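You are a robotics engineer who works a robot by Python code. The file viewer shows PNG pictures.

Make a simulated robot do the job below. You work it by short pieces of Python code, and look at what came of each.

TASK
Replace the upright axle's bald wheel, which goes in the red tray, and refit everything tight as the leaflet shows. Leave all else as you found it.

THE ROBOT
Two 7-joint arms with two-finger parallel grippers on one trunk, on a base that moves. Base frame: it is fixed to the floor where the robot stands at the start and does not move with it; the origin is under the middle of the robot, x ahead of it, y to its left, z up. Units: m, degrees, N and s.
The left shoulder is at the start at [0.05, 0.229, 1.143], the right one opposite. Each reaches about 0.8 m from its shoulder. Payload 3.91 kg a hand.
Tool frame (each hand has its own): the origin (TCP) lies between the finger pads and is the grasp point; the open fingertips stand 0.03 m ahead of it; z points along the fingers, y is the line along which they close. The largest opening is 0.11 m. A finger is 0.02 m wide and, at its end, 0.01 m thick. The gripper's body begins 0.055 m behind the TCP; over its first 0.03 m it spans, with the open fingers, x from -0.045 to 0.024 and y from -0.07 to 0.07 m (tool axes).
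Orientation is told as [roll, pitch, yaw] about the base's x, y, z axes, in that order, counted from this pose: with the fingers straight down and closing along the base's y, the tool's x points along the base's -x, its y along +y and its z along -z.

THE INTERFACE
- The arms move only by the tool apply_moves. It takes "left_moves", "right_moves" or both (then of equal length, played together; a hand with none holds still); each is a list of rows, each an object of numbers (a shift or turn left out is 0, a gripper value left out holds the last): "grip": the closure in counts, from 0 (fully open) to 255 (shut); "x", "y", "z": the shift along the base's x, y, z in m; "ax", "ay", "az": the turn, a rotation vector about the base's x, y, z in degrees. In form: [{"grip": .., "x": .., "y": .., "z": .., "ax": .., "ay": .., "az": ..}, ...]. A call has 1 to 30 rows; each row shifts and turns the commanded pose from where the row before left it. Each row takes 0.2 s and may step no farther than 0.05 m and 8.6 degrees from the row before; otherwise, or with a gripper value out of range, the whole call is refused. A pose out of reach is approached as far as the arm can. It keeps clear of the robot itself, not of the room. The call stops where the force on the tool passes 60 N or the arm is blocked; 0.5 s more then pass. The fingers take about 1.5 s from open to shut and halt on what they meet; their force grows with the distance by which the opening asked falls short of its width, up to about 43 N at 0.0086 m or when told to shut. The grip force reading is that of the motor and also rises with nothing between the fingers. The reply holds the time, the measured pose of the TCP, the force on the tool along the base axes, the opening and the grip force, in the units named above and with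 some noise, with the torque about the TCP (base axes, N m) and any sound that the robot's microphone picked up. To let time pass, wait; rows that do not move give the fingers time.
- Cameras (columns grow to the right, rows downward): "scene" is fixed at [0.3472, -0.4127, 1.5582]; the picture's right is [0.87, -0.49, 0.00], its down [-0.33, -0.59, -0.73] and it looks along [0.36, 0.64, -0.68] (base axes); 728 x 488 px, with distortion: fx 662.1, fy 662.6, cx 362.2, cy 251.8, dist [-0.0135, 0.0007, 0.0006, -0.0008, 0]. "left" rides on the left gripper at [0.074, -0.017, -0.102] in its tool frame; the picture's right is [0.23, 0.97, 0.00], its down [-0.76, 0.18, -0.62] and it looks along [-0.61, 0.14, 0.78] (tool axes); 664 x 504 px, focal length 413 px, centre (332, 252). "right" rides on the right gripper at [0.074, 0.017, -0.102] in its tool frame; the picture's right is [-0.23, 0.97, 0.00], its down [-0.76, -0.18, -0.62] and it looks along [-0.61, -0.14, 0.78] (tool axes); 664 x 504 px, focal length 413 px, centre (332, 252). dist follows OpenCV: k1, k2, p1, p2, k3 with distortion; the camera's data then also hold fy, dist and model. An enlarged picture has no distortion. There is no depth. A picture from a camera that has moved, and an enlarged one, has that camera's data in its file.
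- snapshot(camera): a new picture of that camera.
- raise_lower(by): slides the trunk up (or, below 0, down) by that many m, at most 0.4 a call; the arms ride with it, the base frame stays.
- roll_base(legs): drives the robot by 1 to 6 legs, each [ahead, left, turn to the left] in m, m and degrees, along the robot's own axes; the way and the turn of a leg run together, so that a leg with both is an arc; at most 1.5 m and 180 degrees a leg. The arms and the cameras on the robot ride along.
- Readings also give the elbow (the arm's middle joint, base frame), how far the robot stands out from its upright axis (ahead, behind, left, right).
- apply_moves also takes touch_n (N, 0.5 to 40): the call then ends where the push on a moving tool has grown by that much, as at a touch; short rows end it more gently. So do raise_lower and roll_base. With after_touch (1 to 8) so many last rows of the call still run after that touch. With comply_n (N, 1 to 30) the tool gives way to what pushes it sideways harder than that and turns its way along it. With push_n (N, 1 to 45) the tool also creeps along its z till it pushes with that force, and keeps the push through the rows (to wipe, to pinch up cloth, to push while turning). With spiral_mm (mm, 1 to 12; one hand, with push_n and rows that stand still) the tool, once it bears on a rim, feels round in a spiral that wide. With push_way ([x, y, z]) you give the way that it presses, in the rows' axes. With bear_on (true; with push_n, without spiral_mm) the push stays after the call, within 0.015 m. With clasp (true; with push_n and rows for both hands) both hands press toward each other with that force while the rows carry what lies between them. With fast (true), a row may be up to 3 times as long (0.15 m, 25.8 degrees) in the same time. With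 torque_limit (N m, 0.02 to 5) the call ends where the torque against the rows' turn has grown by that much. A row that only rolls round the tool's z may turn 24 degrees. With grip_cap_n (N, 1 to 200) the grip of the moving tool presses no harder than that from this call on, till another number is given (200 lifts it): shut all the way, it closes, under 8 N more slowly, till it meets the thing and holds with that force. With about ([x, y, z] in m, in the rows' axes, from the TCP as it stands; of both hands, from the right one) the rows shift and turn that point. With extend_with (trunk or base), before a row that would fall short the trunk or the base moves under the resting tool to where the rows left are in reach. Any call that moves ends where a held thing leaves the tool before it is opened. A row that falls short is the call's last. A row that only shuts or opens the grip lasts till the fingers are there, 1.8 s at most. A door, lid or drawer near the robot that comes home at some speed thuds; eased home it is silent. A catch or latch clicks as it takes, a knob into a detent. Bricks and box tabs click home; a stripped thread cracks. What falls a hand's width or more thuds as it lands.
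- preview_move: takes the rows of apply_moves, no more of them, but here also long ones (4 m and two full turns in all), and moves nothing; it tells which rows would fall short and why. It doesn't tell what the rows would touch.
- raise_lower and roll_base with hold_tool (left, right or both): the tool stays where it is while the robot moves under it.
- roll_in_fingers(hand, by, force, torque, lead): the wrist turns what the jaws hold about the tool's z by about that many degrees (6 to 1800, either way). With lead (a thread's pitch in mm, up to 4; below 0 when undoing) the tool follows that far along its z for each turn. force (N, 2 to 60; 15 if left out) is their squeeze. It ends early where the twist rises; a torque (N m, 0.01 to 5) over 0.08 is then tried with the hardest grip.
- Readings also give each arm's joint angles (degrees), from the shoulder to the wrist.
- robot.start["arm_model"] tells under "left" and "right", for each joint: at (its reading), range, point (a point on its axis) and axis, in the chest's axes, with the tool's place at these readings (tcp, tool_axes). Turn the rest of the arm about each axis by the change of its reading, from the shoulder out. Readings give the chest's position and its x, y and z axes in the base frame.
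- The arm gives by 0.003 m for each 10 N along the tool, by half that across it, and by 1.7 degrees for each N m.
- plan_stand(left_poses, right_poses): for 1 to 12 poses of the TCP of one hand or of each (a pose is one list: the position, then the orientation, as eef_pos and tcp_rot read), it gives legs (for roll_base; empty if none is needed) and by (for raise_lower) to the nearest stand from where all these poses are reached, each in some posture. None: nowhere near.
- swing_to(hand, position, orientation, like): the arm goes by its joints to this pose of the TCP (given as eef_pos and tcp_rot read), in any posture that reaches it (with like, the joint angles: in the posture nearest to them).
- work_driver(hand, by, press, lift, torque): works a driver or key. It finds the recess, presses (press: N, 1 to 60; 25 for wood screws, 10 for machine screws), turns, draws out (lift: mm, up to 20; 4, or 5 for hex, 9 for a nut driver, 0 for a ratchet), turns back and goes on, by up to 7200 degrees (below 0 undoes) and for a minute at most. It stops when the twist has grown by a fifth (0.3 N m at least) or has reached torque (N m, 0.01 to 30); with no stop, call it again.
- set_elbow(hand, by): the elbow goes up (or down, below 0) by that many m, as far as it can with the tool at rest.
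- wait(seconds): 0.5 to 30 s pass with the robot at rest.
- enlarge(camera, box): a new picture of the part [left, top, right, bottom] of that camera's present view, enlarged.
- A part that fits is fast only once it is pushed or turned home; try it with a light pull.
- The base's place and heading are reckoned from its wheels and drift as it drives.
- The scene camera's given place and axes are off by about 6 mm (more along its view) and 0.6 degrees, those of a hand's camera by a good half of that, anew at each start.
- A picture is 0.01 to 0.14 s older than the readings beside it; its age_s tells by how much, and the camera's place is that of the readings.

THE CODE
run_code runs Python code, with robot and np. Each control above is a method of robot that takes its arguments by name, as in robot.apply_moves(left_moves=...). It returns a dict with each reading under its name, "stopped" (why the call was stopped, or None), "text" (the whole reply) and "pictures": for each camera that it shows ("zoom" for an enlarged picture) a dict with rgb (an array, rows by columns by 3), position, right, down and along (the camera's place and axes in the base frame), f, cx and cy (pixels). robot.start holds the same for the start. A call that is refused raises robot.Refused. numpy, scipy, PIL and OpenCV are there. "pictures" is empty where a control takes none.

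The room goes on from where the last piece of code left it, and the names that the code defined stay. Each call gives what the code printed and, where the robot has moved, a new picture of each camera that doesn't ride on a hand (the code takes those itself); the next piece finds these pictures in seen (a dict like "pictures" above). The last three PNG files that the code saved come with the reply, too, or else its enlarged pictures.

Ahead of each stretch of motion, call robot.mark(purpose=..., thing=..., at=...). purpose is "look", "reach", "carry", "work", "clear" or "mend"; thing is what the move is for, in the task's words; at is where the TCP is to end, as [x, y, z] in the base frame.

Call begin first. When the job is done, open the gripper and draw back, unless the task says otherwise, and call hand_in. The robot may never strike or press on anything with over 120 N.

Request:
begin()

```text
The code runs in /workdir/runs/start0.
time: 0.0
left_eef_pos: [0.4049, 0.2597, 1.1176]
left_tcp_rot: [0.1, -0.1, 0.1]
left_force: [-0.3, 0.2, -0.5]
left_wrist_torque: [0.0, -0.03, 0.02]
left_grip_width: 0.1105
left_gripper_force: 0.0
left_joint angles: [97.5, 55.2, -68.0, 107.7, -76.3, 115.2, -123.5]
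left_elbow: [0.2386, 0.4706, 1.1744]
right_eef_pos: [0.3331, -0.1132, 1.0597]
right_tcp_rot: [-0.1, -0.1, 0.0]
right_force: [0.0, 0.0, -0.2]
right_wrist_torque: [0.01, -0.01, 0.0]
right_grip_width: 0.1103
right_gripper_force: 0.0
right_joint angles: [82.9, 33.2, -60.0, 123.5, -80.2, 115.0, -89.1]
right_elbow: [0.3185, -0.383, 1.1197]
trunk travel left (down, up): [-0.363, 0.14]
robot x, y, heading: [-0.0004, -0.0057, -0.1]
stands out: [0.452, 0.295, 0.543, 0.453]
chest position: [-0.0004, -0.0002, 1.1431]
chest axes: [[1.0, 0.0, 0.0], [0.0, 1.0, 0.0], [0.0, 0.0, 1.0]]
at 0 s; pictures: scene
```

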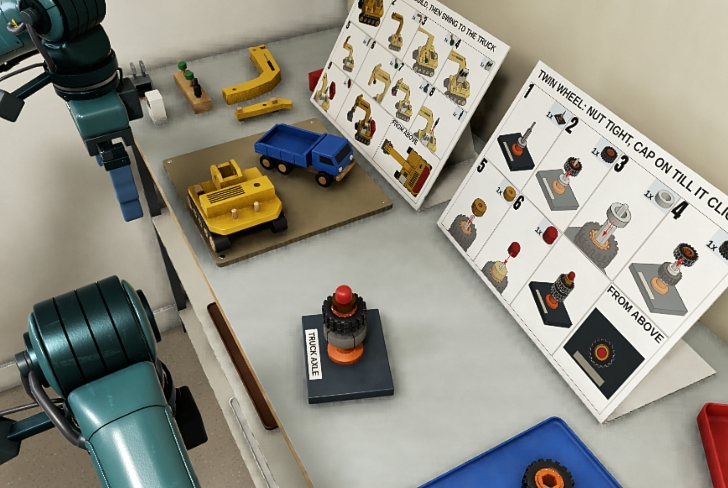

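```python
from PIL import Image
import json
print(robot.start.keys())
def save(p,name):
    Image.fromarray(p['rgb']).save(name)
s=robot.start['pictures']['scene']
print({k:v for k,v in s.items() if k!='rgb'})
r=robot.enlarge(camera='scene',box=[430,50,728,300]); save(r['pictures']['zoom'],'a.png')
r=robot.enlarge(camera='scene',box=[470,220,700,430]); save(r['pictures']['zoom'],'b.png')
r=robot.enlarge(camera='scene',box=[285,275,415,410]); save(r['pictures']['zoom'],'c.png')
print({k:v for k,v in r['pictures']['zoom'].items() if k!='rgb'}, r['pictures']['zoom']['rgb'].shape)
print(robot.start['arm_model'])
```

```text
dict_keys(['stopped', 'text', 'time', 'left_eef_pos', 'left_tcp_rot', 'left_force', 'left_wrist_torque', 'left_grip_width', 'left_gripper_force', 'left_joint angles', 'left_elbow', 'right_eef_pos', 'right_tcp_rot', 'right_force', 'right_wrist_torque', 'right_grip_width', 'right_gripper_force', 'right_joint angles', 'right_elbow', 'trunk travel left (down, up)', 'robot x, y, heading', 'stands out', 'chest position', 'chest axes', 'pictures', 'arm_model'])
{'position': array([ 0.3472, -0.4127,  1.5582]), 'right': array([ 0.8729, -0.4879,  0.    ]), 'down': array([-0.3319, -0.5938, -0.733 ]), 'along': array([ 0.3576,  0.6398, -0.6802]), 'f': 662.1, 'cx': 362.2, 'cy': 251.8, 'fy': 662.6, 'dist': array([-0.0135,  0.0007,  0.0006, -0.0008,  0.    ]), 'model': 'radial', 'age_s': 0.078}
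{'position': array([ 0.3472, -0.4127,  1.5582]), 'right': array([ 0.8729, -0.4879,  0.    ]), 'down': array([-0.3319, -0.5938, -0.733 ]), 'along': array([ 0.3576,  0.6398, -0.6802]), 'f': 2381.2, 'cx': 407.7, 'cy': -83.5, 'age_s': 0.078} (485, 728, 3)
{'left': {'at': [97.54, 55.21, -68.03, 107.7, -76.28, 115.16, -123.55], 'range': [[-66.0, 170.0], [-23.0, 147.0], [-147.0, 147.0], [2.0, 144.0], [-164.0, 164.0], [-115.0, 115.0], [-172.0, 172.0]], 'point': [[0.05, 0.1646, 0.0], [0.05, 0.229, 0.0], [0.1026, 0.3054, 0.007], [0.2395, 0.473, 0.0326], [0.3026, 0.4131, 0.0778], [0.4047, 0.2593, 0.1646], [0.4047, 0.2592, 0.1096]], 'axis': [[0.0, -1.0, 0.0], [-0.1312, 0.0, 0.9914], [-0.5657, -0.8212, -0.0749], [0.4262, -0.2135, -0.8791], [-0.5006, 0.7538, -0.4257], [0.8331, 0.5531, -0.0003], [-0.0001, 0.0006, 1.0]], 'slides': [False, False, False, False, False, False, False], 'tcp': [0.4047, 0.2592, -0.0254], 'tool_axes': [[-1.0, -0.0006, -0.0001], [-0.0006, 1.0, -0.0006], [0.0001, -0.0006, -1.0]]}, 'right': {'at': [82.87, 33.16, -59.98, 123.45, -80.17, 114.98, -89.09], 'range': [[-66.0, 170.0], [-23.0, 147.0], [-147.0, 147.0], [2.0, 144.0], [-164.0, 164.0], [-115.0, 115.0], [-172.0, 172.0]], 'point': [[0.05, -0.1646, 0.0], [0.05, -0.229, 0.0], [0.1273, -0.2799, -0.0097], [0.3182, -0.3841, -0.0235], [0.3365, -0.2982, 0.0202], [0.3337, -0.1133, 0.1064], [0.3337, -0.1133, 0.0514]], 'axis': [[0.0, -1.0, 0.0], [-0.1242, 0.0, -0.9923], [0.8307, -0.547, -0.104], [-0.1641, -0.4189, 0.8931], [-0.014, 0.9063, 0.4225], [-0.9999, -0.0156, 0.0002], [-0.0002, 0.0002, -1.0]], 'slides': [False, False, False, False, False, False, False], 'tcp': [0.3336, -0.1133, -0.0836], 'tool_axes': [[-1.0, 0.0003, 0.0002], [0.0003, 1.0, 0.0002], [-0.0002, 0.0002, -1.0]]}}
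at 0 s; pictures: a.png, b.png, c.png
```

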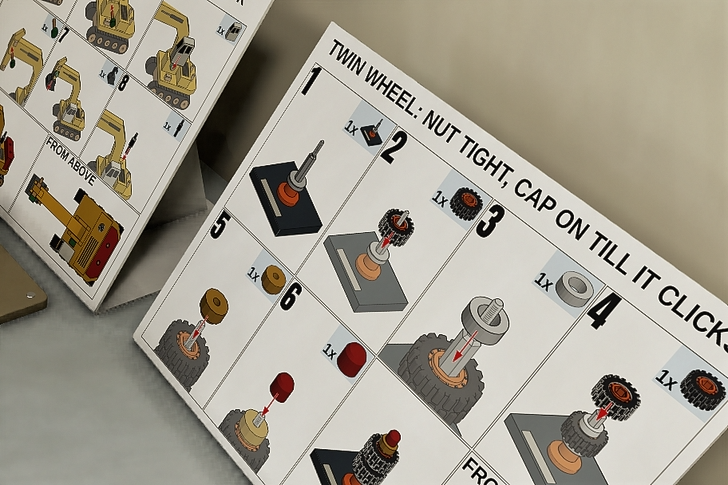

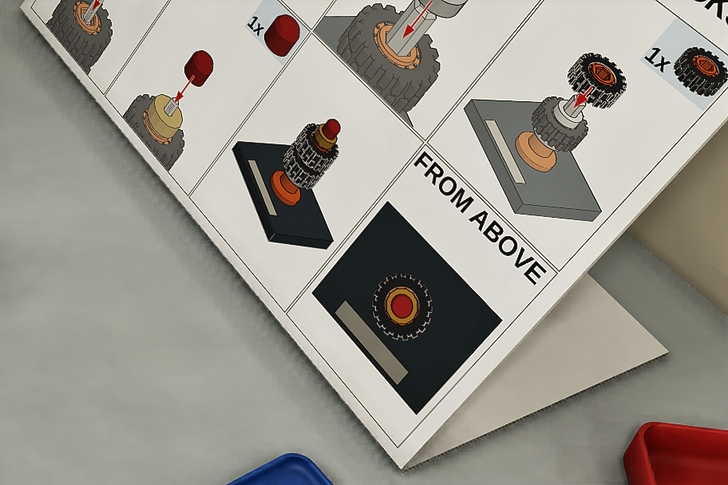

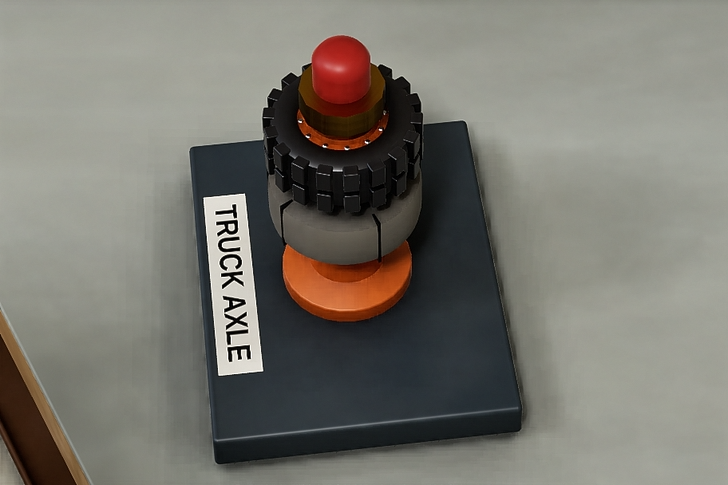

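```python
r=robot.snapshot(camera='left'); L0=r['pictures']['left']; save(L0,'a.png')
r=robot.snapshot(camera='right'); R0=r['pictures']['right']; save(R0,'b.png')
r=robot.enlarge(camera='scene',box=[420,370,728,488]); save(r['pictures']['zoom'],'c.png')
print({k:v for k,v in R0.items() if k!='rgb'})
```

```text
{'position': array([ 0.2592, -0.0958,  1.1609]), 'right': array([ 0.2272,  0.9739, -0.0018]), 'down': array([ 0.7636, -0.177 ,  0.621 ]), 'along': array([ 0.6044, -0.1424, -0.7838]), 'f': 413.3, 'cx': 332.0, 'cy': 252.0, 'age_s': 0.042}
at 0 s; pictures: a.png, b.png, c.png
```

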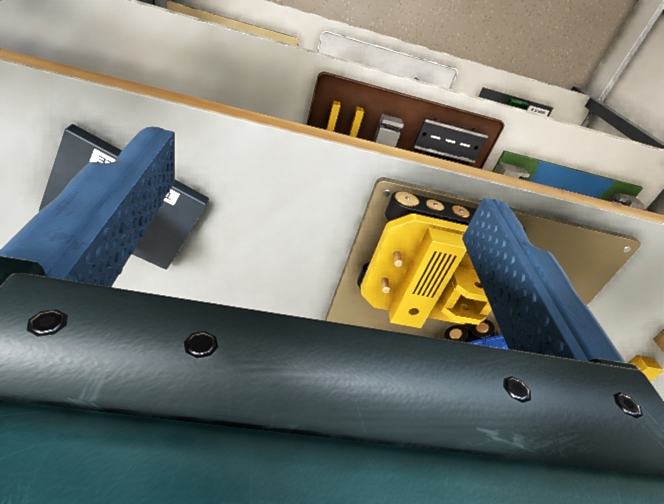

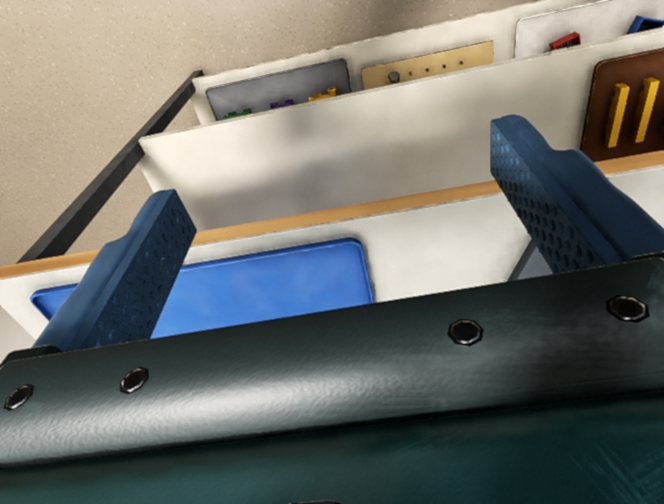

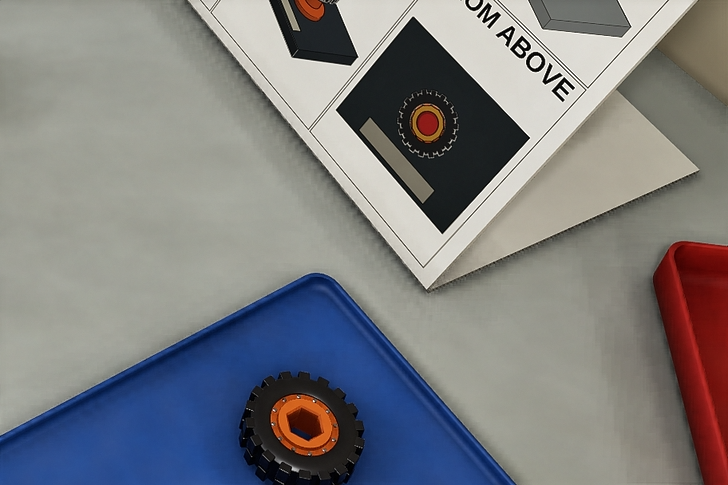

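```python
r=robot.enlarge(camera='scene',box=[490,95,630,215]); save(r['pictures']['zoom'],'a.png')
r=robot.enlarge(camera='scene',box=[560,170,728,320]); save(r['pictures']['zoom'],'b.png')
r=robot.enlarge(camera='scene',box=[440,170,590,330]); save(r['pictures']['zoom'],'c.png')
```

```text
at 0 s; pictures: a.png, b.png, c.png
```

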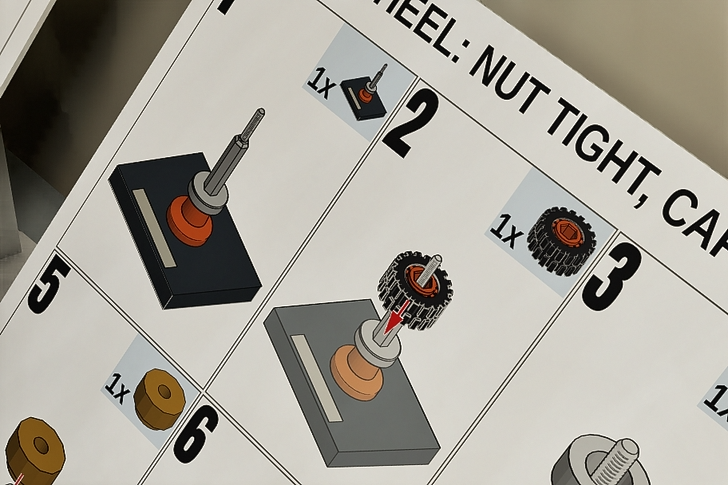

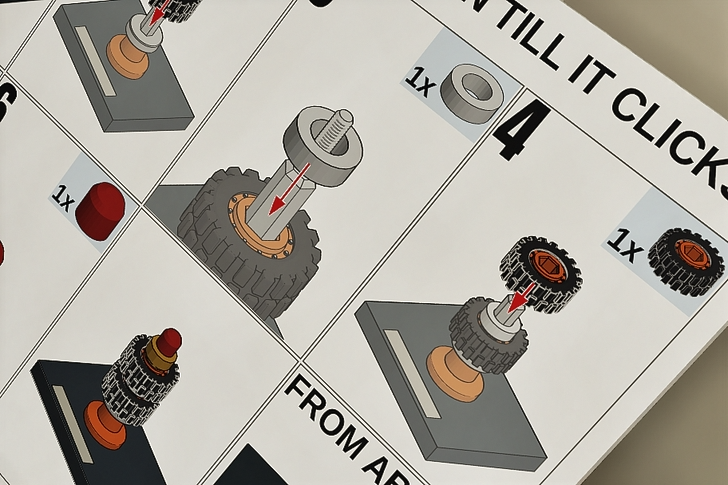

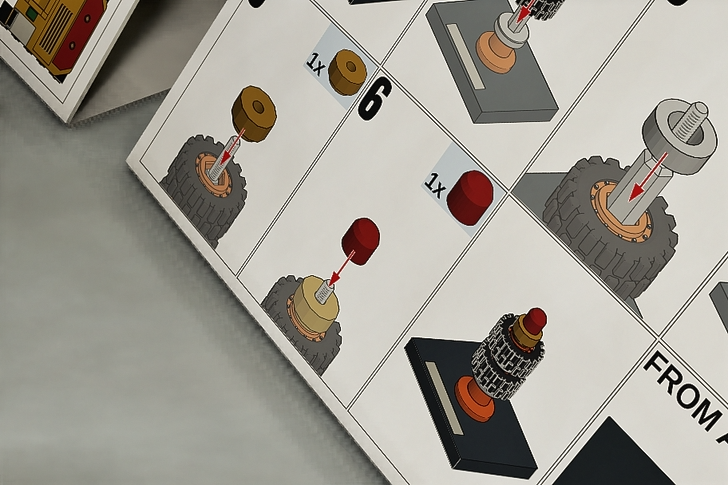

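```python
import cv2
def ray(p,uv):
    u,v=uv
    if 'dist' in p and p['dist'] is not None:
        K=np.array([[p['f'],0,p['cx']],[0,p.get('fy',p['f']),p['cy']],[0,0,1]])
        x,y=cv2.undistortPoints(np.array([[[u,v]]],float),K,np.array(p['dist']))[0,0]
    else:
        x=(u-p['cx'])/p['f']; y=(v-p['cy'])/p.get('fy',p['f'])
    d=np.array(p['along'])+x*np.array(p['right'])+y*np.array(p['down'])
    return np.array(p['position']),d/np.linalg.norm(d)
def onz(p,uv,z):
    o,d=ray(p,uv); return o+d*(z-o[2])/d[2]
def proj(p,X):
    X=np.atleast_2d(X)-np.array(p['position'])
    c=np.stack([X@np.array(p['right']),X@np.array(p['down']),X@np.array(p['along'])],1)
    if 'dist' in p:
        K=np.array([[p['f'],0,p['cx']],[0,p.get('fy',p['f']),p['cy']],[0,0,1]])
        return cv2.projectPoints(c,np.zeros(3),np.zeros(3),K,np.array(p['dist']))[0][:,0]
    return np.stack([p['f']*c[:,0]/c[:,2]+p['cx'],p['f']*c[:,1]/c[:,2]+p['cy']],1)
def tri(*obs):
    A=np.zeros((3,3));b=np.zeros(3);rs=[]
    for p,uv in obs:
        o,d=ray(p,uv);M=np.eye(3)-np.outer(d,d);A+=M;b+=M@o;rs.append((o,M))
    X=np.linalg.solve(A,b)
    return X,[np.linalg.norm(M@(X-o)) for o,M in rs]
def zoom(cam,box,name=None):
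    p=robot.enlarge(camera=cam,box=[int(b) for b in box])['pictures']['zoom']
    if name: save(p,name)
    return p
np.set_printoptions(precision=4,suppress=True)
ZL=zoom('left',[20,110,260,290],'a.png')
ZL2=zoom('left',[340,160,664,400],'b.png')
ZS2=zoom('scene',[150,130,400,290],'c.png')
ZS=zoom('scene',[285,275,415,410])
```

```text
at 0 s; pictures: a.png, b.png, c.png
```

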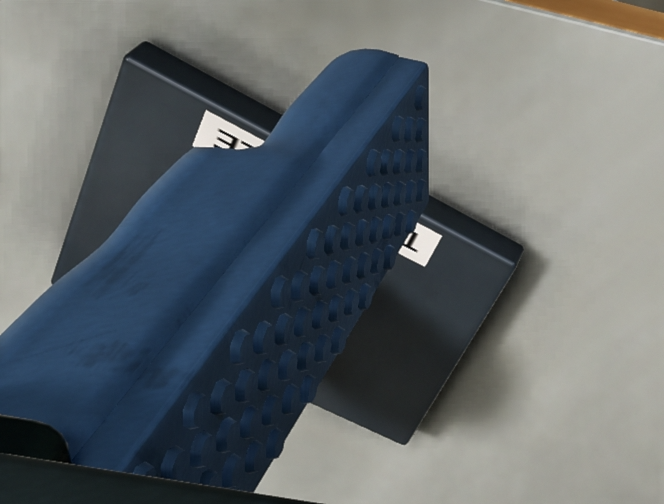

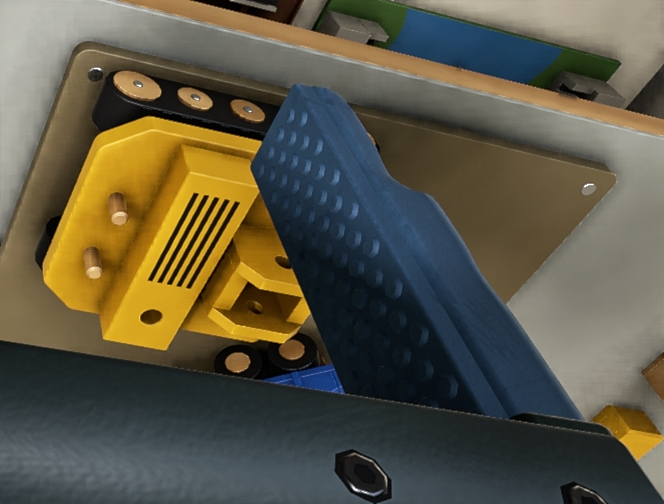

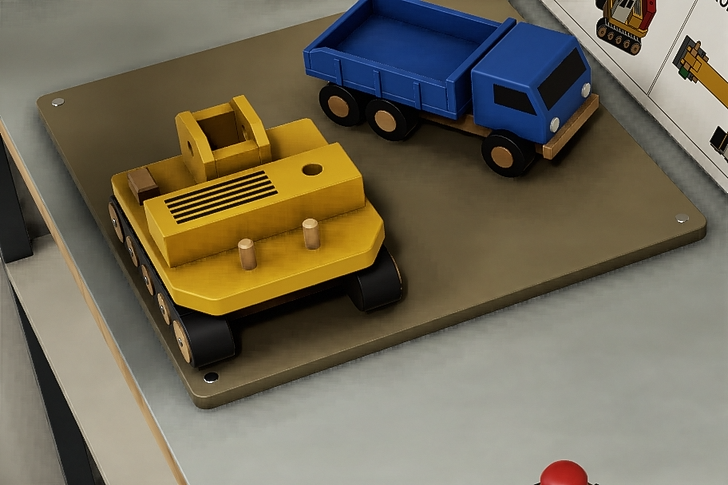

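```python
print('screw1',tri((ZL2,(95,74)),(ZS2,(211,377))))
print('screw2',tri((ZL2,(589,189)),(ZS2,(58,102))))
print('stand near-left top',tri((ZL,(515,266)),(ZS,(190,149))))
print('stand near-right top',tri((ZL,(125,58)),(ZS,(213,441))))
print('stand near-right bot',tri((ZL,(146,40)),(ZS,(215,464))))
print('stand far-left top',tri((ZL,(406,445)),(ZS,(466,121))))
print('label',tri((ZL,(442,236)),(ZS,(203,197))),tri((ZL,(425,266)),(ZS,(244,194))),tri((ZL,(206,110)),(ZS,(219,375))))
```

```text
screw1 (array([0.523 , 0.3418, 0.8602]), [np.float64(0.0017457957053874486), np.float64(0.00174579570538723)])
screw2 (array([0.5245, 0.6091, 0.8725]), [np.float64(0.0016904408550574186), np.float64(0.0016904408550573766)])
stand near-left top (array([0.5759, 0.1681, 0.8626]), [np.float64(0.0017195862671123057), np.float64(0.0017195862671122073)])
stand near-right top (array([0.525 , 0.0422, 0.8618]), [np.float64(0.00146526945515594), np.float64(0.0014652694551559283)])
stand near-right bot (array([0.5248, 0.0422, 0.8477]), [np.float64(0.0012360769892148923), np.float64(0.0012360769892148162)])
stand far-left top (array([0.6759, 0.1279, 0.8623]), [np.float64(0.0005335262431771979), np.float64(0.0005335262431770309)])
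label (array([0.569 , 0.1425, 0.8635]), [np.float64(0.0011818991939503121), np.float64(0.001181899193950227)]) (array([0.5834, 0.1364, 0.8633]), [np.float64(0.0012224636457731173), np.float64(0.0012224636457732051)]) (array([0.5383, 0.0657, 0.8623]), [np.float64(0.0009046882511311226), np.float64(0.0009046882511309326)])
at 0 s; pictures: none, as the robot has not moved
```

```python
zt=0.8623
cs=[onz(ZS,uv,zt) for uv in [(190,149),(466,121),(521,406),(213,441)]]
print(cs,np.mean(cs,0))
ZA=zoom('scene',[290,280,400,372],'a.png')
print(ZA['f'])
ZW=zoom('scene',[500,430,600,488],'b.png')
for uv in [(553,417),(421,487),(622,487)]: print('blue',onz(s,uv,0.858))
for uv in [(704,403),(697,420),(728,404),(722,487)]: print('red',onz(s,uv,0.87))
print('wheel',onz(s,(548,476),0.877))
for uv in [(601,422),(437,223),(716,373)]: print('leaflet',onz(s,uv,0.848))
for uv in [(360,238),(30,293),(374,300)]: print('blue R',onz(R0,uv,0.858))
for uv in [(0,272),(664,160)]: print('edge R',onz(R0,uv,0.848))
```

```text
[array([0.5744, 0.1672, 0.8623]), array([0.6754, 0.1275, 0.8623]), array([0.6243, 0.0015, 0.8623]), array([0.5234, 0.0411, 0.8623])] [0.5994 0.0843 0.8623]
3492.4
blue [ 0.7746 -0.1284  0.858 ]
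blue [ 0.5834 -0.1259  0.858 ]
blue [ 0.7812 -0.2372  0.858 ]
red [ 0.9433 -0.2094  0.87  ]
red [ 0.9161 -0.2219  0.87  ]
red [ 0.968 -0.225  0.87 ]
red [ 0.8709 -0.2951  0.87  ]
wheel [ 0.7071 -0.1919  0.877 ]
leaflet [ 0.8278 -0.1591  0.848 ]
leaflet [0.8628 0.256  0.848 ]
leaflet [ 1.0145 -0.1786  0.848 ]
blue R [ 0.4827 -0.1223  0.858 ]
blue R [ 0.4752 -0.462   0.858 ]
blue R [ 0.5639 -0.123   0.858 ]
edge R [ 0.45  -0.484  0.848]
edge R [0.4682 0.1344 0.848 ]
at 0 s; pictures: a.png, b.png
```

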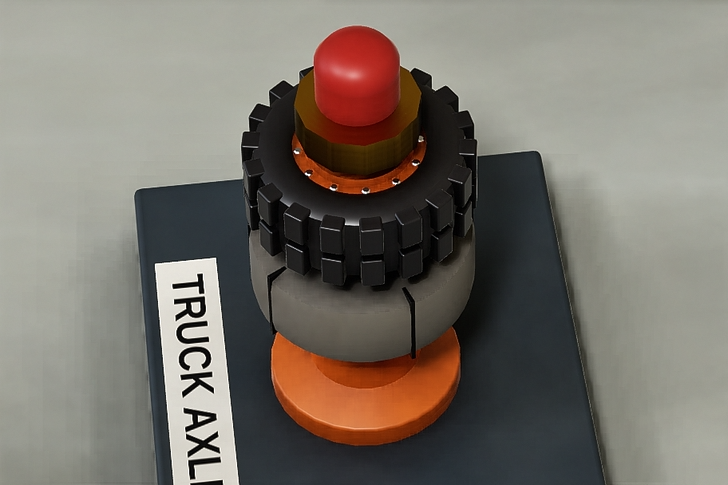

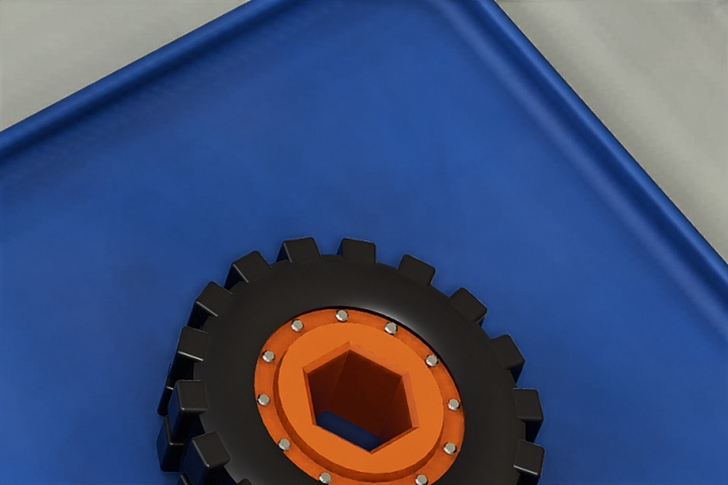

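```python
from scipy.optimize import least_squares
def circ(c,r,z,n=90):
    t=np.linspace(0,2*np.pi,n+1); return np.stack([c[0]+r*np.cos(t),c[1]+r*np.sin(t),np.full(n+1,z)],1)
def overlay(p,curves,name,sc=2,crop=None):
    im=cv2.resize(p['rgb'],None,fx=sc,fy=sc,interpolation=cv2.INTER_CUBIC).copy()
    cols=[(0,255,0),(0,255,255),(255,0,255),(255,255,0),(255,255,255)]
    for i,c in enumerate(curves):
        uv=(proj(p,c)+0.5)*sc-0.5
        cv2.polylines(im,[np.round(uv*16).astype(np.int32)],False,cols[i%5],1,cv2.LINE_AA,4)
    if crop: im=im[crop[1]*sc:crop[3]*sc,crop[0]*sc:crop[2]*sc]
    Image.fromarray(im).save(name)
def fitc(p,pts,z):
    P=np.array([onz(p,uv,z)[:2] for uv in pts])
    f=lambda q:np.linalg.norm(P-q[:2],axis=1)-q[2]
    r=least_squares(f,[*P.mean(0),0.02]); return r.x,np.abs(r.fun).max()
def fitz(p,pts,c,z0=0.92):
    f=lambda q:np.array([np.linalg.norm(onz(p,uv,q[0])[:2]-c)-q[1] for uv in pts])
    r=least_squares(f,[z0,0.02]); return r.x,np.abs(r.fun).max()
print(fitc(ZA,[(274,392),(290,420),(320,438),(366,445),(410,436),(445,412),(460,382)],zt))
c0=np.array([0.5994,0.0843])
print('orange top',fitz(ZA,[(271,360),(283,392),(320,418),(370,425),(420,412),(450,385),(460,355)],c0))
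print('hub ring',fitz(ZA,[(292,150),(305,177),(332,192),(365,195),(400,186),(421,166),(427,146)],c0))
print('nut top',fitz(ZA,[(295,107),(308,131),(336,145),(372,146),(403,135),(420,115),(420,92),(299,85)],c0))
print('cap bot',fitz(ZA,[(316,98),(328,117),(358,126),(388,117),(400,96)],c0))
print('nut bot',fitz(ZA,[(297,135),(310,158),(337,171),(372,172),(403,161),(419,141)],c0))
print('bald bot',fitz(ZA,[(254,300),(275,335),(320,356),(365,361),(413,353),(455,326),(473,290)],c0))
```

```text
(array([0.5997, 0.0852, 0.0243]), np.float64(0.00035474807270158976))
orange top (array([0.8709, 0.0239]), np.float64(0.0003089871704610517))
hub ring (array([0.879 , 0.0536]), np.float64(0.009791802958847136))
nut top (array([0.9622, 0.0148]), np.float64(0.0003069582250297565))
cap bot (array([0.9129, 0.0433]), np.float64(0.005940588722556206))
nut bot (array([0.88  , 0.0582]), np.float64(0.008999409493269564))
bald bot (array([0.9004, 0.0278]), np.float64(0.0007455630935968988))
at 0 s; pictures: none, as the robot has not moved
```

```python
c0=np.array([0.5996,0.0848])
print('hub ring',fitz(ZA,[(292,150),(305,177),(332,192),(365,195),(400,186),(421,166),(427,146)],c0,0.95))
print('nut top',fitz(ZA,[(295,107),(308,131),(336,145),(372,146),(403,135),(420,115),(420,92),(299,85)],c0,0.96))
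print('cap bot',fitz(ZA,[(316,98),(328,117),(358,126),(388,117),(400,96)],c0,0.965))
print('nut bot',fitz(ZA,[(297,135),(310,158),(337,171),(372,172),(403,161),(419,141)],c0,0.953))
print('tread top',fitz(ZA,[(243,142),(243,176),(258,204),(285,219),(322,229),(372,233),(411,225),(445,206),(467,180),(477,152),(473,118),(455,91),(428,72),(272,90),(250,114)],c0,0.945))
overlay(ZA,[circ(c0,0.0148,0.962),circ(c0,0.0148,0.9525),circ(c0,0.0098,0.9645),circ(c0,0.0098,0.974),circ(c0,0.005,0.981),circ(c0,0.028,0.947),circ(c0,0.028,0.928),circ(c0,0.0275,0.918),circ(c0,0.0275,0.901)],'a.png',crop=[200,0,520,460],sc=2)
```

```text
hub ring (array([0.9463, 0.016 ]), np.float64(0.00020870925077162705))
nut top (array([0.9616, 0.0149]), np.float64(0.0002524085476649403))
cap bot (array([0.9635, 0.0098]), np.float64(7.645462974245447e-05))
nut bot (array([0.9527, 0.0149]), np.float64(0.00020738020015460823))
tread top (array([0.9465, 0.0282]), np.float64(0.0016399954661921248))
at 0 s; pictures: a.png
```

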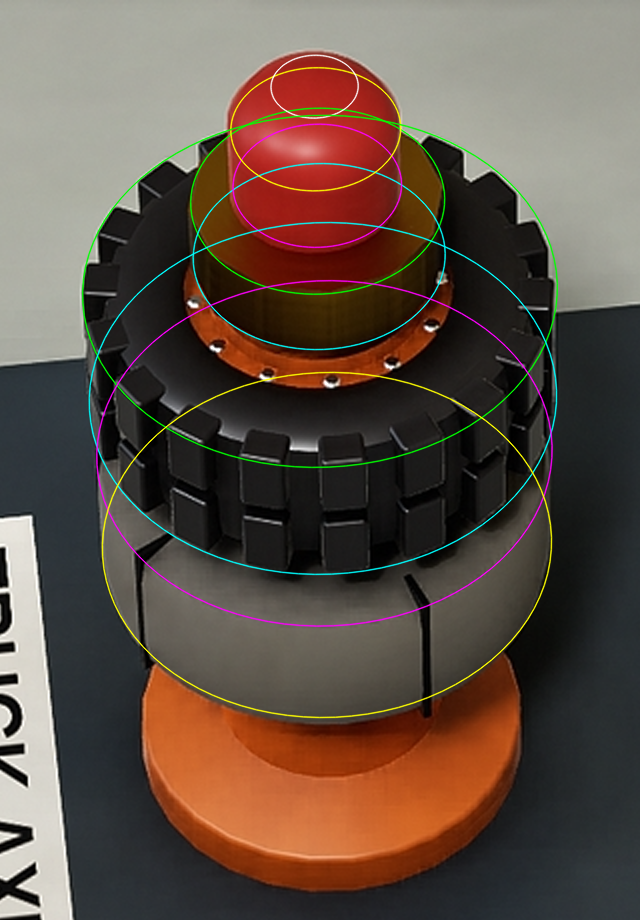

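```python
for poses in [[[0.6,0.085,1.0,0,0,0]],
              [[0.6,0.085,1.0,0,0,0],[0.6,0.085,0.93,0,0,0],[0.707,-0.19,0.885,0,0,0]],
              [[0.8,-0.3,0.9,0,0,0]],[[0.9,-0.33,0.9,0,0,0]],[[0.9,-0.33,0.9,0,-45,0]],[[0.9,-0.33,0.9,0,-30,0]],
              [[0.6,0.085,1.0,0,0,0],[0.707,-0.19,0.885,0,0,0],[0.9,-0.33,0.9,0,0,0]]]:
    try:
        r=robot.plan_stand(right_poses=poses); print(poses,r)
    except Exception as e: print(e)
```

```text
[[0.6, 0.085, 1.0, 0, 0, 0]] {'stopped': None, 'text': 'legs: [[0.15, 0.075, 0.0]]\nby: 0.0', 'legs': [[0.15, 0.075, 0.0]], 'by': 0.0, 'pictures': {}}
[[0.6, 0.085, 1.0, 0, 0, 0], [0.6, 0.085, 0.93, 0, 0, 0], [0.707, -0.19, 0.885, 0, 0, 0]] {'stopped': None, 'text': 'legs: [[0.15, 0.0, 0.0], [0.0, 0.0, 15.0]]\nby: 0.0', 'legs': [[0.15, 0.0, 0.0], [0.0, 0.0, 15.0]], 'by': 0.0, 'pictures': {}}
[[0.8, -0.3, 0.9, 0, 0, 0]] {'stopped': None, 'text': 'legs: [[0.15, -0.075, 0.0], [0.0, 0.0, 30.0]]\nby: 0.0', 'legs': [[0.15, -0.075, 0.0], [0.0, 0.0, 30.0]], 'by': 0.0, 'pictures': {}}
[[0.9, -0.33, 0.9, 0, 0, 0]] {'stopped': None, 'text': 'legs: [[0.15, -0.225, 0.0], [0.0, 0.0, 60.0]]\nby: 0.0', 'legs': [[0.15, -0.225, 0.0], [0.0, 0.0, 60.0]], 'by': 0.0, 'pictures': {}}
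[[0.9, -0.33, 0.9, 0, -45, 0]] {'stopped': None, 'text': 'legs: [[0.15, -0.075, 0.0], [0.0, 0.0, 30.0]]\nby: 0.0', 'legs': [[0.15, -0.075, 0.0], [0.0, 0.0, 30.0]], 'by': 0.0, 'pictures': {}}
[[0.9, -0.33, 0.9, 0, -30, 0]] {'stopped': None, 'text': 'legs: [[0.15, -0.15, 0.0], [0.0, 0.0, 30.0]]\nby: -0.1', 'legs': [[0.15, -0.15, 0.0], [0.0, 0.0, 30.0]], 'by': -0.1, 'pictures': {}}
[[0.6, 0.085, 1.0, 0, 0, 0], [0.707, -0.19, 0.885, 0, 0, 0], [0.9, -0.33, 0.9, 0, 0, 0]] {'stopped': None, 'text': 'legs: [[0.15, -0.15, 0.0], [0.0, 0.0, 60.0]]\nby: 0.0', 'legs': [[0.15, -0.15, 0.0], [0.0, 0.0, 60.0]], 'by': 0.0, 'pictures': {}}
at 0 s; pictures: scene
```

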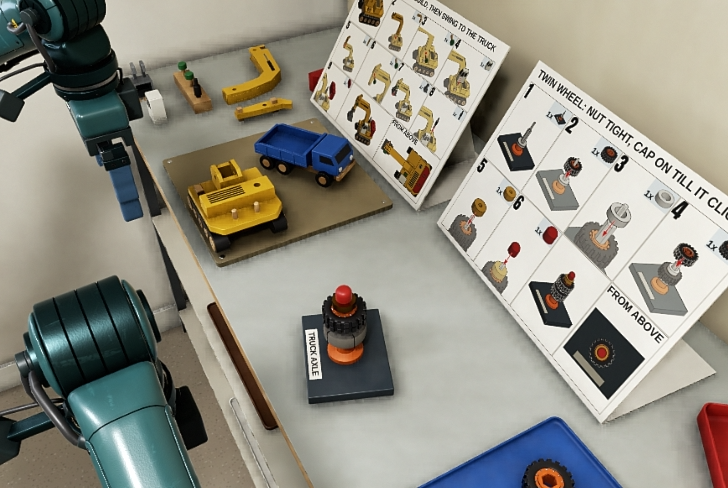

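```python
ZR=zoom('scene',[640,385,728,488],'a.png')
ZE=zoom('scene',[180,290,340,488],'b.png')
ZF=zoom('scene',[0,60,200,240],'c.png')
print(ZR['rgb'].shape)
```

```text
(485, 728, 3)
at 0 s; pictures: a.png, b.png, c.png
```

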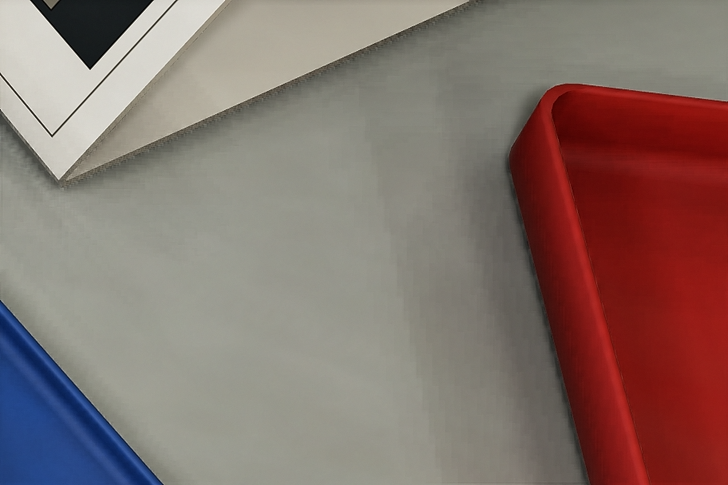

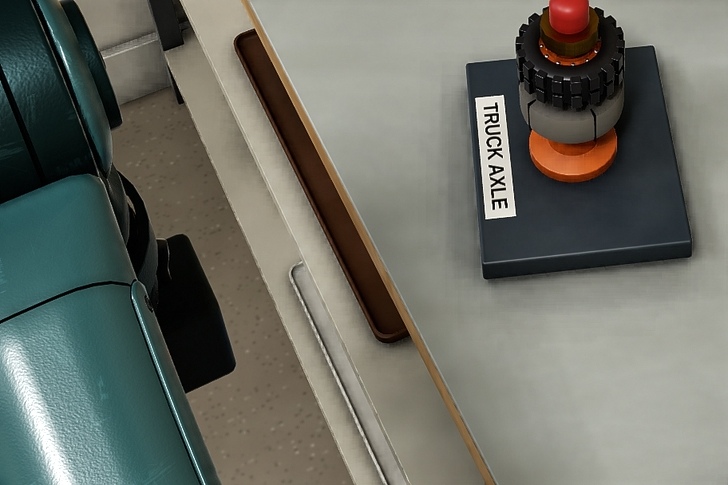

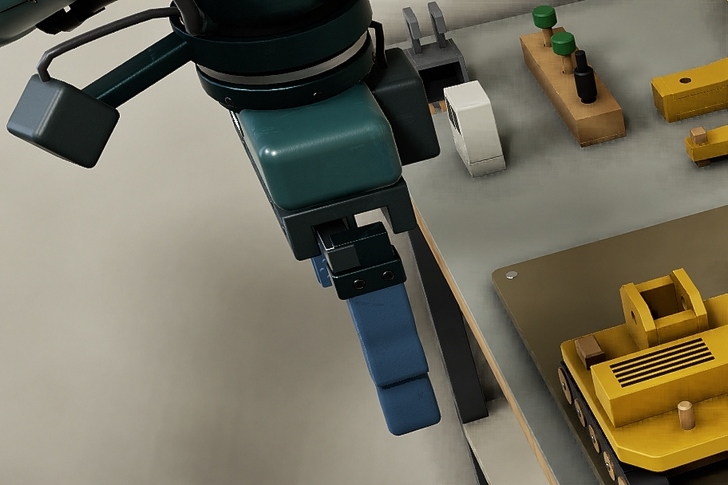

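```python
for uv in [(250,0),(493,484)]: print('edge',onz(ZE,uv,0.848))
for uv in [(510,155),(590,484)]: print('red bottom',onz(ZR,uv,0.848))
for z in (0.868,0.873,0.878):
  print(z,[onz(ZR,uv,z) for uv in [(541,100),(635,484),(570,85),(728,101)]])
for uv in [(295,107),(308,131),(336,145),(372,146),(403,135),(420,115)]:
    d=onz(ZA,uv,0.9616)[:2]-c0; print(np.degrees(np.arctan2(d[1],d[0]))%30,np.linalg.norm(d))
from scipy.spatial.transform import Rotation as Rot
R_DOWN=np.diag([-1.,1,-1])
def Rtool(rpy): return Rot.from_euler('xyz',rpy,degrees=True).as_matrix()@R_DOWN
def fingers(pos,rpy,w):
    R=Rtool(rpy);out=[]
    for sg in (1,-1):
        P=np.array([[-.01,sg*w/2,.03],[.01,sg*w/2,.03],[.01,sg*(w/2+.01),.03],[-.01,sg*(w/2+.01),.03],[-.01,sg*w/2,.03],[-.01,sg*w/2,0],[.01,sg*w/2,0],[.01,sg*w/2,.03]])
        out.append(P@R.T+np.array(pos))
    return out
st=robot.start
overlay(ZF,fingers(st['left_eef_pos'],st['left_tcp_rot'],0.1105),'a.png',crop=[250,200,520,485],sc=3)
overlay(L0,fingers(st['left_eef_pos'],st['left_tcp_rot'],0.1105),'b.png',sc=2)
overlay(R0,fingers(st['right_eef_pos'],st['right_tcp_rot'],0.1105),'c.png',sc=2)
```

```text
edge [0.487  0.2904 0.848 ]
edge [ 0.4785 -0.062   0.848 ]
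red bottom [ 0.9367 -0.2136  0.848 ]
red bottom [ 0.8783 -0.2872  0.848 ]
0.868 [array([ 0.9407, -0.2117,  0.868 ]), array([ 0.8726, -0.296 ,  0.868 ]), array([ 0.9512, -0.2122,  0.868 ]), array([ 0.9833, -0.2358,  0.868 ])]
0.873 [array([ 0.9364, -0.2131,  0.873 ]), array([ 0.8688, -0.2968,  0.873 ]), array([ 0.9468, -0.2137,  0.873 ]), array([ 0.9786, -0.2371,  0.873 ])]
0.878 [array([ 0.9321, -0.2146,  0.878 ]), array([ 0.865 , -0.2976,  0.878 ]), array([ 0.9424, -0.2151,  0.878 ]), array([ 0.974 , -0.2384,  0.878 ])]
8.585834731399984 0.01486363405013635
10.658103734083255 0.014939695941874855
11.480672172093989 0.014769809493336417
14.255628510026071 0.014650987652659138
14.949241250972818 0.015087684938071591
13.264906444108256 0.015090934622801014
at 0 s; pictures: a.png, b.png, c.png
```

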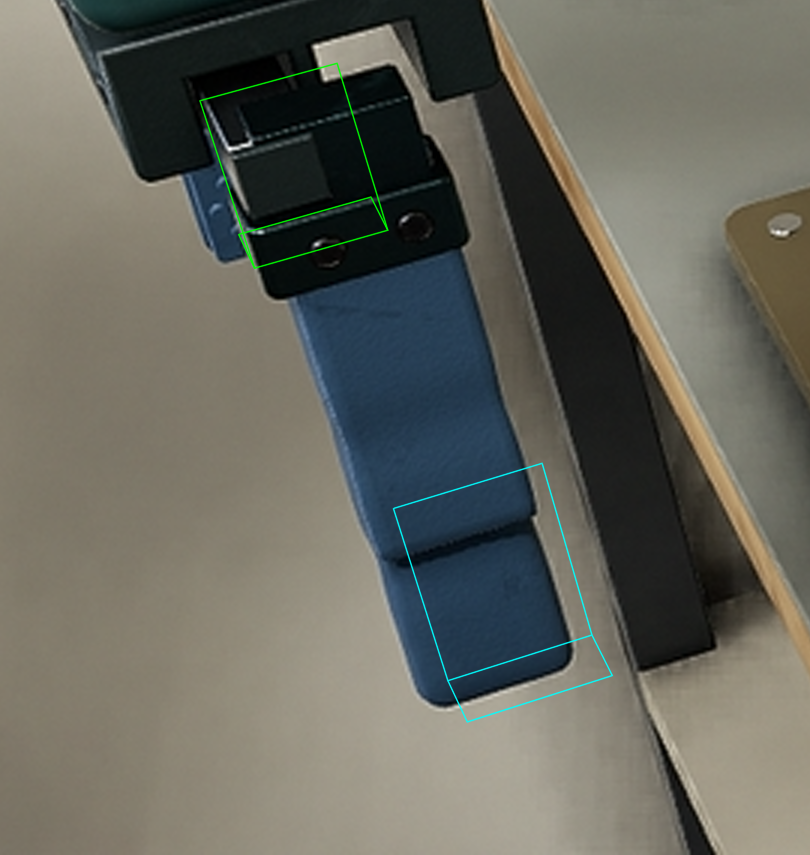

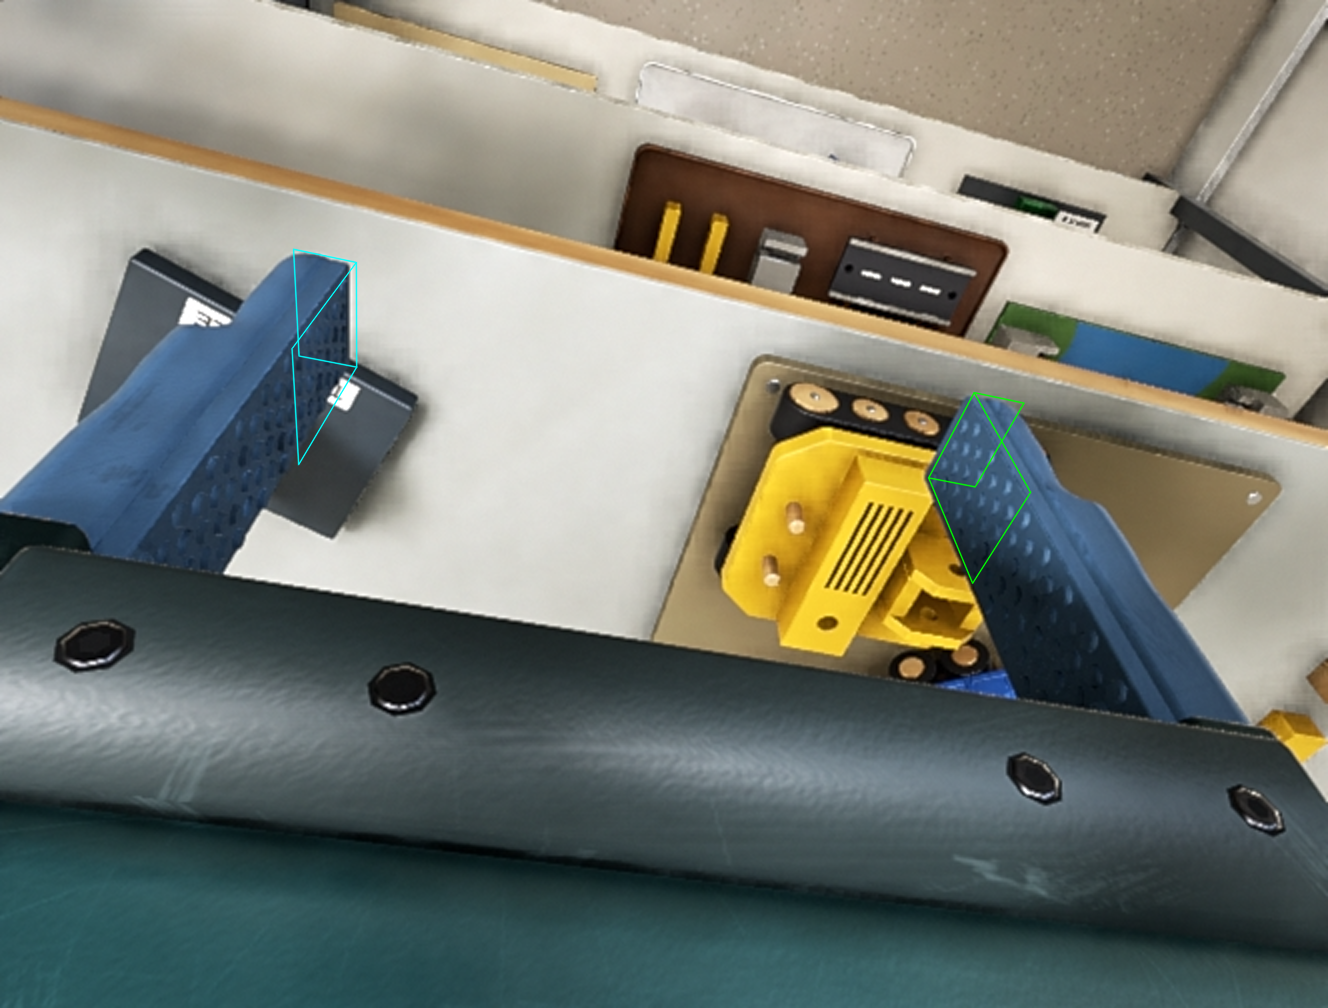

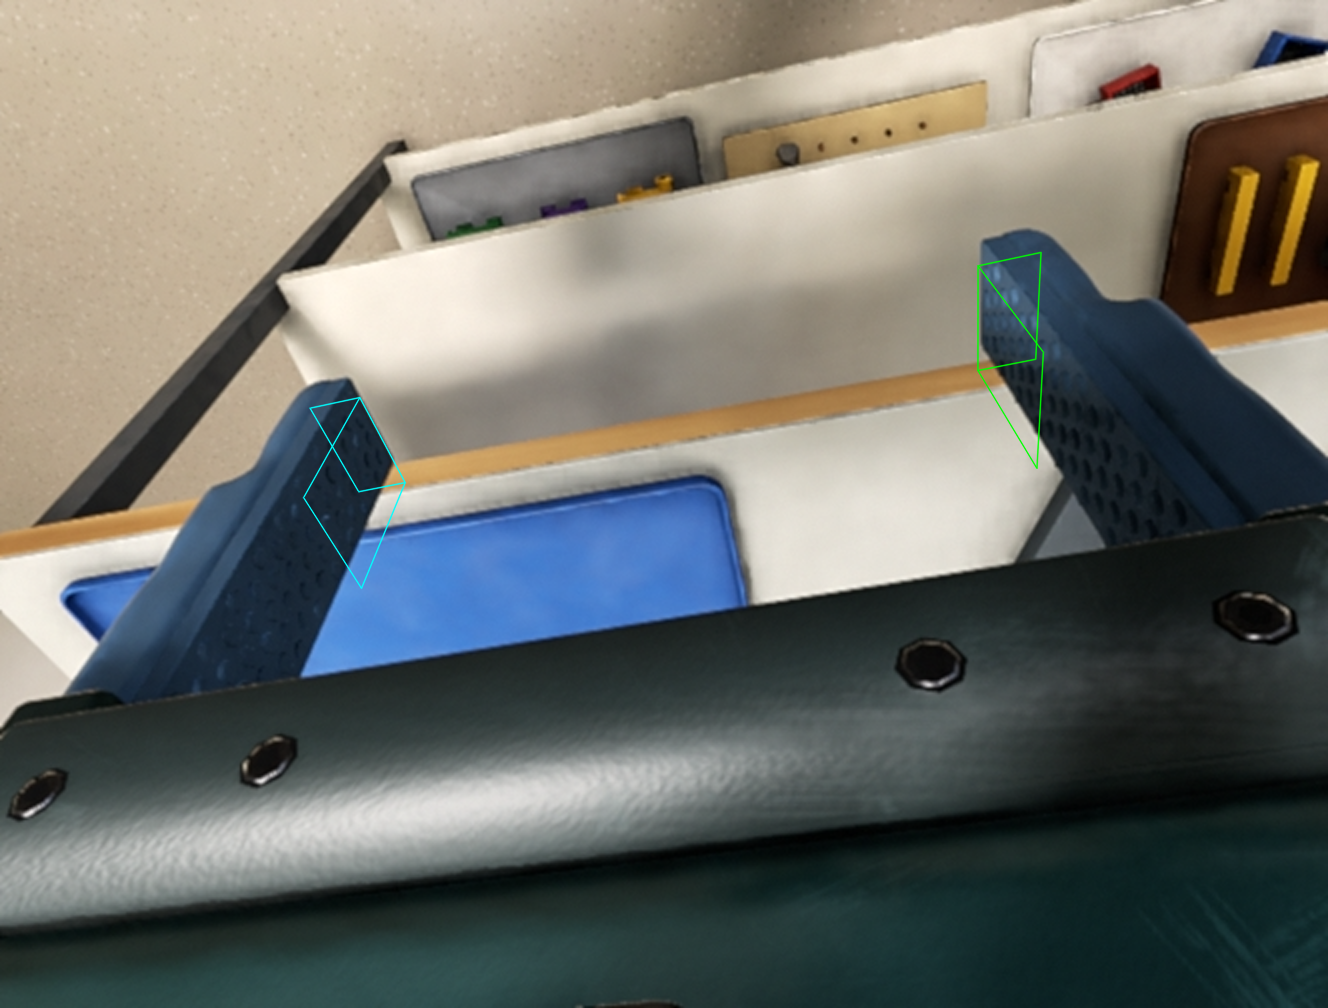

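```python
th=np.radians(33); d=np.array([0.143,-0.135])
v=Rot.from_euler('z',-th/2).as_matrix()[:2,:2]@d/(np.sin(th/2)/(th/2))
print(v)
robot.mark(purpose='reach',thing='cap on the upright axle',at=[0.598,0.085,0.997])
last=robot.roll_base(legs=[[float(v[0]),float(v[1]),33.0]])
print(last['text'])
```

```text
[ 0.1001 -0.1724]
time: 2.3
left_eef_pos: [0.3445, 0.3004, 1.1171]
left_tcp_rot: [-0.1, 0.0, 32.9]
left_force: [-0.6, 0.4, -0.4]
left_wrist_torque: [0.02, 0.02, -0.01]
left_grip_width: 0.1105
left_gripper_force: 0.0
left_joint angles: [97.5, 55.2, -68.0, 107.7, -76.3, 115.2, -123.5]
left_elbow: [0.086, 0.3902, 1.174]
right_eef_pos: [0.4855, -0.05, 1.0594]
right_tcp_rot: [-0.1, -0.1, 32.9]
right_force: [0.5, 0.1, 0.7]
right_wrist_torque: [-0.01, -0.01, 0.02]
right_grip_width: 0.1103
right_gripper_force: 0.0
right_joint angles: [82.9, 33.2, -60.0, 123.4, -80.2, 115.0, -89.1]
right_elbow: [0.6186, -0.2874, 1.1176]
trunk travel left (down, up): [-0.363, 0.14]
robot x, y, heading: [0.1433, -0.1362, 32.8]
stands out: [0.452, 0.295, 0.543, 0.453]
chest position: [0.1432, -0.1368, 1.1429]
chest axes: [[0.8399, 0.5427, 0.0], [-0.5427, 0.8399, -0.0003], [-0.0002, 0.0002, 1.0]]
at 2 s; pictures: scene
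```

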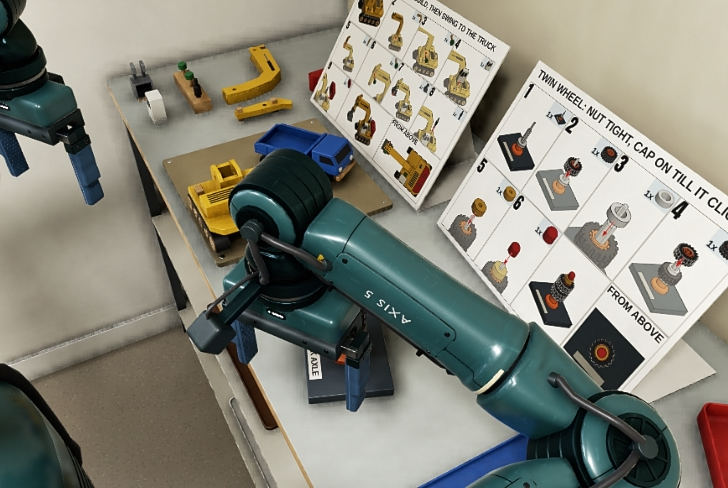

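```python
LOG={}
def pose(h): return np.array(last[h+'_eef_pos'],float),np.array(last[h+'_tcp_rot'],float)
def shot(h,key,name=None,box=None):
    r=robot.snapshot(camera=h) if box is None else robot.enlarge(camera=h,box=[int(b) for b in box])
    p=dict(r['pictures'][h if box is None else 'zoom'])
    p['cam']=h
    if h!='scene': p['tcp'],p['rpy']=pose(h)
    LOG[key]=p
    if name: save(p,name)
    return p
def path_rows(p0,r0,pts,r1,n=None,grip=None,vmax=0.04,wmax=7.5,blend=0.03,rot_span=(0,1)):
    P=[np.array(p0,float)]+[np.array(q,float) for q in pts]
    Q=[P[0]]
    for i in range(1,len(P)-1):
        a,b,c=P[i-1],P[i],P[i+1]
        la,lc=np.linalg.norm(a-b),np.linalg.norm(c-b)
        A=b+(a-b)/la*min(blend,la/2);C=b+(c-b)/lc*min(blend,lc/2)
        for t in np.linspace(0,1,12): Q.append((1-t)**2*A+2*t*(1-t)*b+t*t*C)
    Q.append(P[-1]);Q=np.array(Q)
    S=np.r_[0,np.cumsum(np.linalg.norm(np.diff(Q,axis=0),axis=1)+1e-12)]
    rv=Rot.from_matrix(Rtool(r1)@Rtool(r0).T).as_rotvec(degrees=True) if r1 is not None else np.zeros(3)
    need=int(np.ceil(max(S[-1]/vmax*1.35,np.linalg.norm(rv)/wmax*1.35/(rot_span[1]-rot_span[0]),2)))
    if n is None: n=min(need,30)
    def prof(t):
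        t=np.clip(t,0,1);a=0.25;vm=1/(1-a)
        return np.where(t<a,vm*t*t/(2*a),np.where(t>1-a,1-vm*(1-t)**2/(2*a),vm*(t-a/2)))
    t=np.linspace(0,1,n+1);u=prof(t);w=prof((t-rot_span[0])/(rot_span[1]-rot_span[0]))
    X=np.stack([np.interp(u*S[-1],S,Q[:,k]) for k in range(3)],1)
    rows=[]
    for i in range(n):
        d=X[i+1]-X[i];a=rv*(w[i+1]-w[i])
        row=dict(x=float(d[0]),y=float(d[1]),z=float(d[2]),ax=float(a[0]),ay=float(a[1]),az=float(a[2]))
        if grip is not None: row['grip']=grip
        rows.append(row)
    return rows
def rows_to(h,pts,r1=None,**k):
    p0,r0=pose(h)
    if np.ndim(pts)==1: pts=[pts]
    return path_rows(p0,r0,pts,r1,**k)
def G(w): return float(np.clip(255*(1-w/0.11),0,255))
def show(h):
    print(h,'t',last['time'],'pos',last[h+'_eef_pos'],'rot',last[h+'_tcp_rot'],'F',last[h+'_force'],'T',last[h+'_wrist_torque'],'w',last[h+'_grip_width'],'gf',last[h+'_gripper_force'],'J',last[h+'_joint angles'],'chest',last.get('chest position'),'stopped',last['stopped'])
    extra=[l for l in last['text'].split('\n') if not l.startswith(('time','left_','right_','trunk travel','robot x','stands out','chest'))]
    if extra: print('   ',extra)
def mv(left=None,right=None,**k):
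    global last
    a={}
    if left is not None:a['left_moves']=left
    if right is not None:a['right_moves']=right
    last=robot.apply_moves(**a,**k)
    if left is not None: show('left')
    if right is not None: show('right')
    return last
shot('left','L1','a.png');shot('right','R1','b.png')
shot('scene','S_R1',box=[210,300,390,420],name='c.png');shot('scene','S_L1',box=[0,110,150,210])
lr=rows_to('left',[0.53,0.115,1.08],[0,0,45],n=12,grip=G(0.08))
rr=rows_to('right',[0.58,-0.27,1.075],[0,0,15],n=12)
print(robot.preview_move(left_moves=lr,right_moves=rr)['text'])
```

```text
every row is in reach
at 2 s; pictures: scene, a.png, b.png, c.png
```

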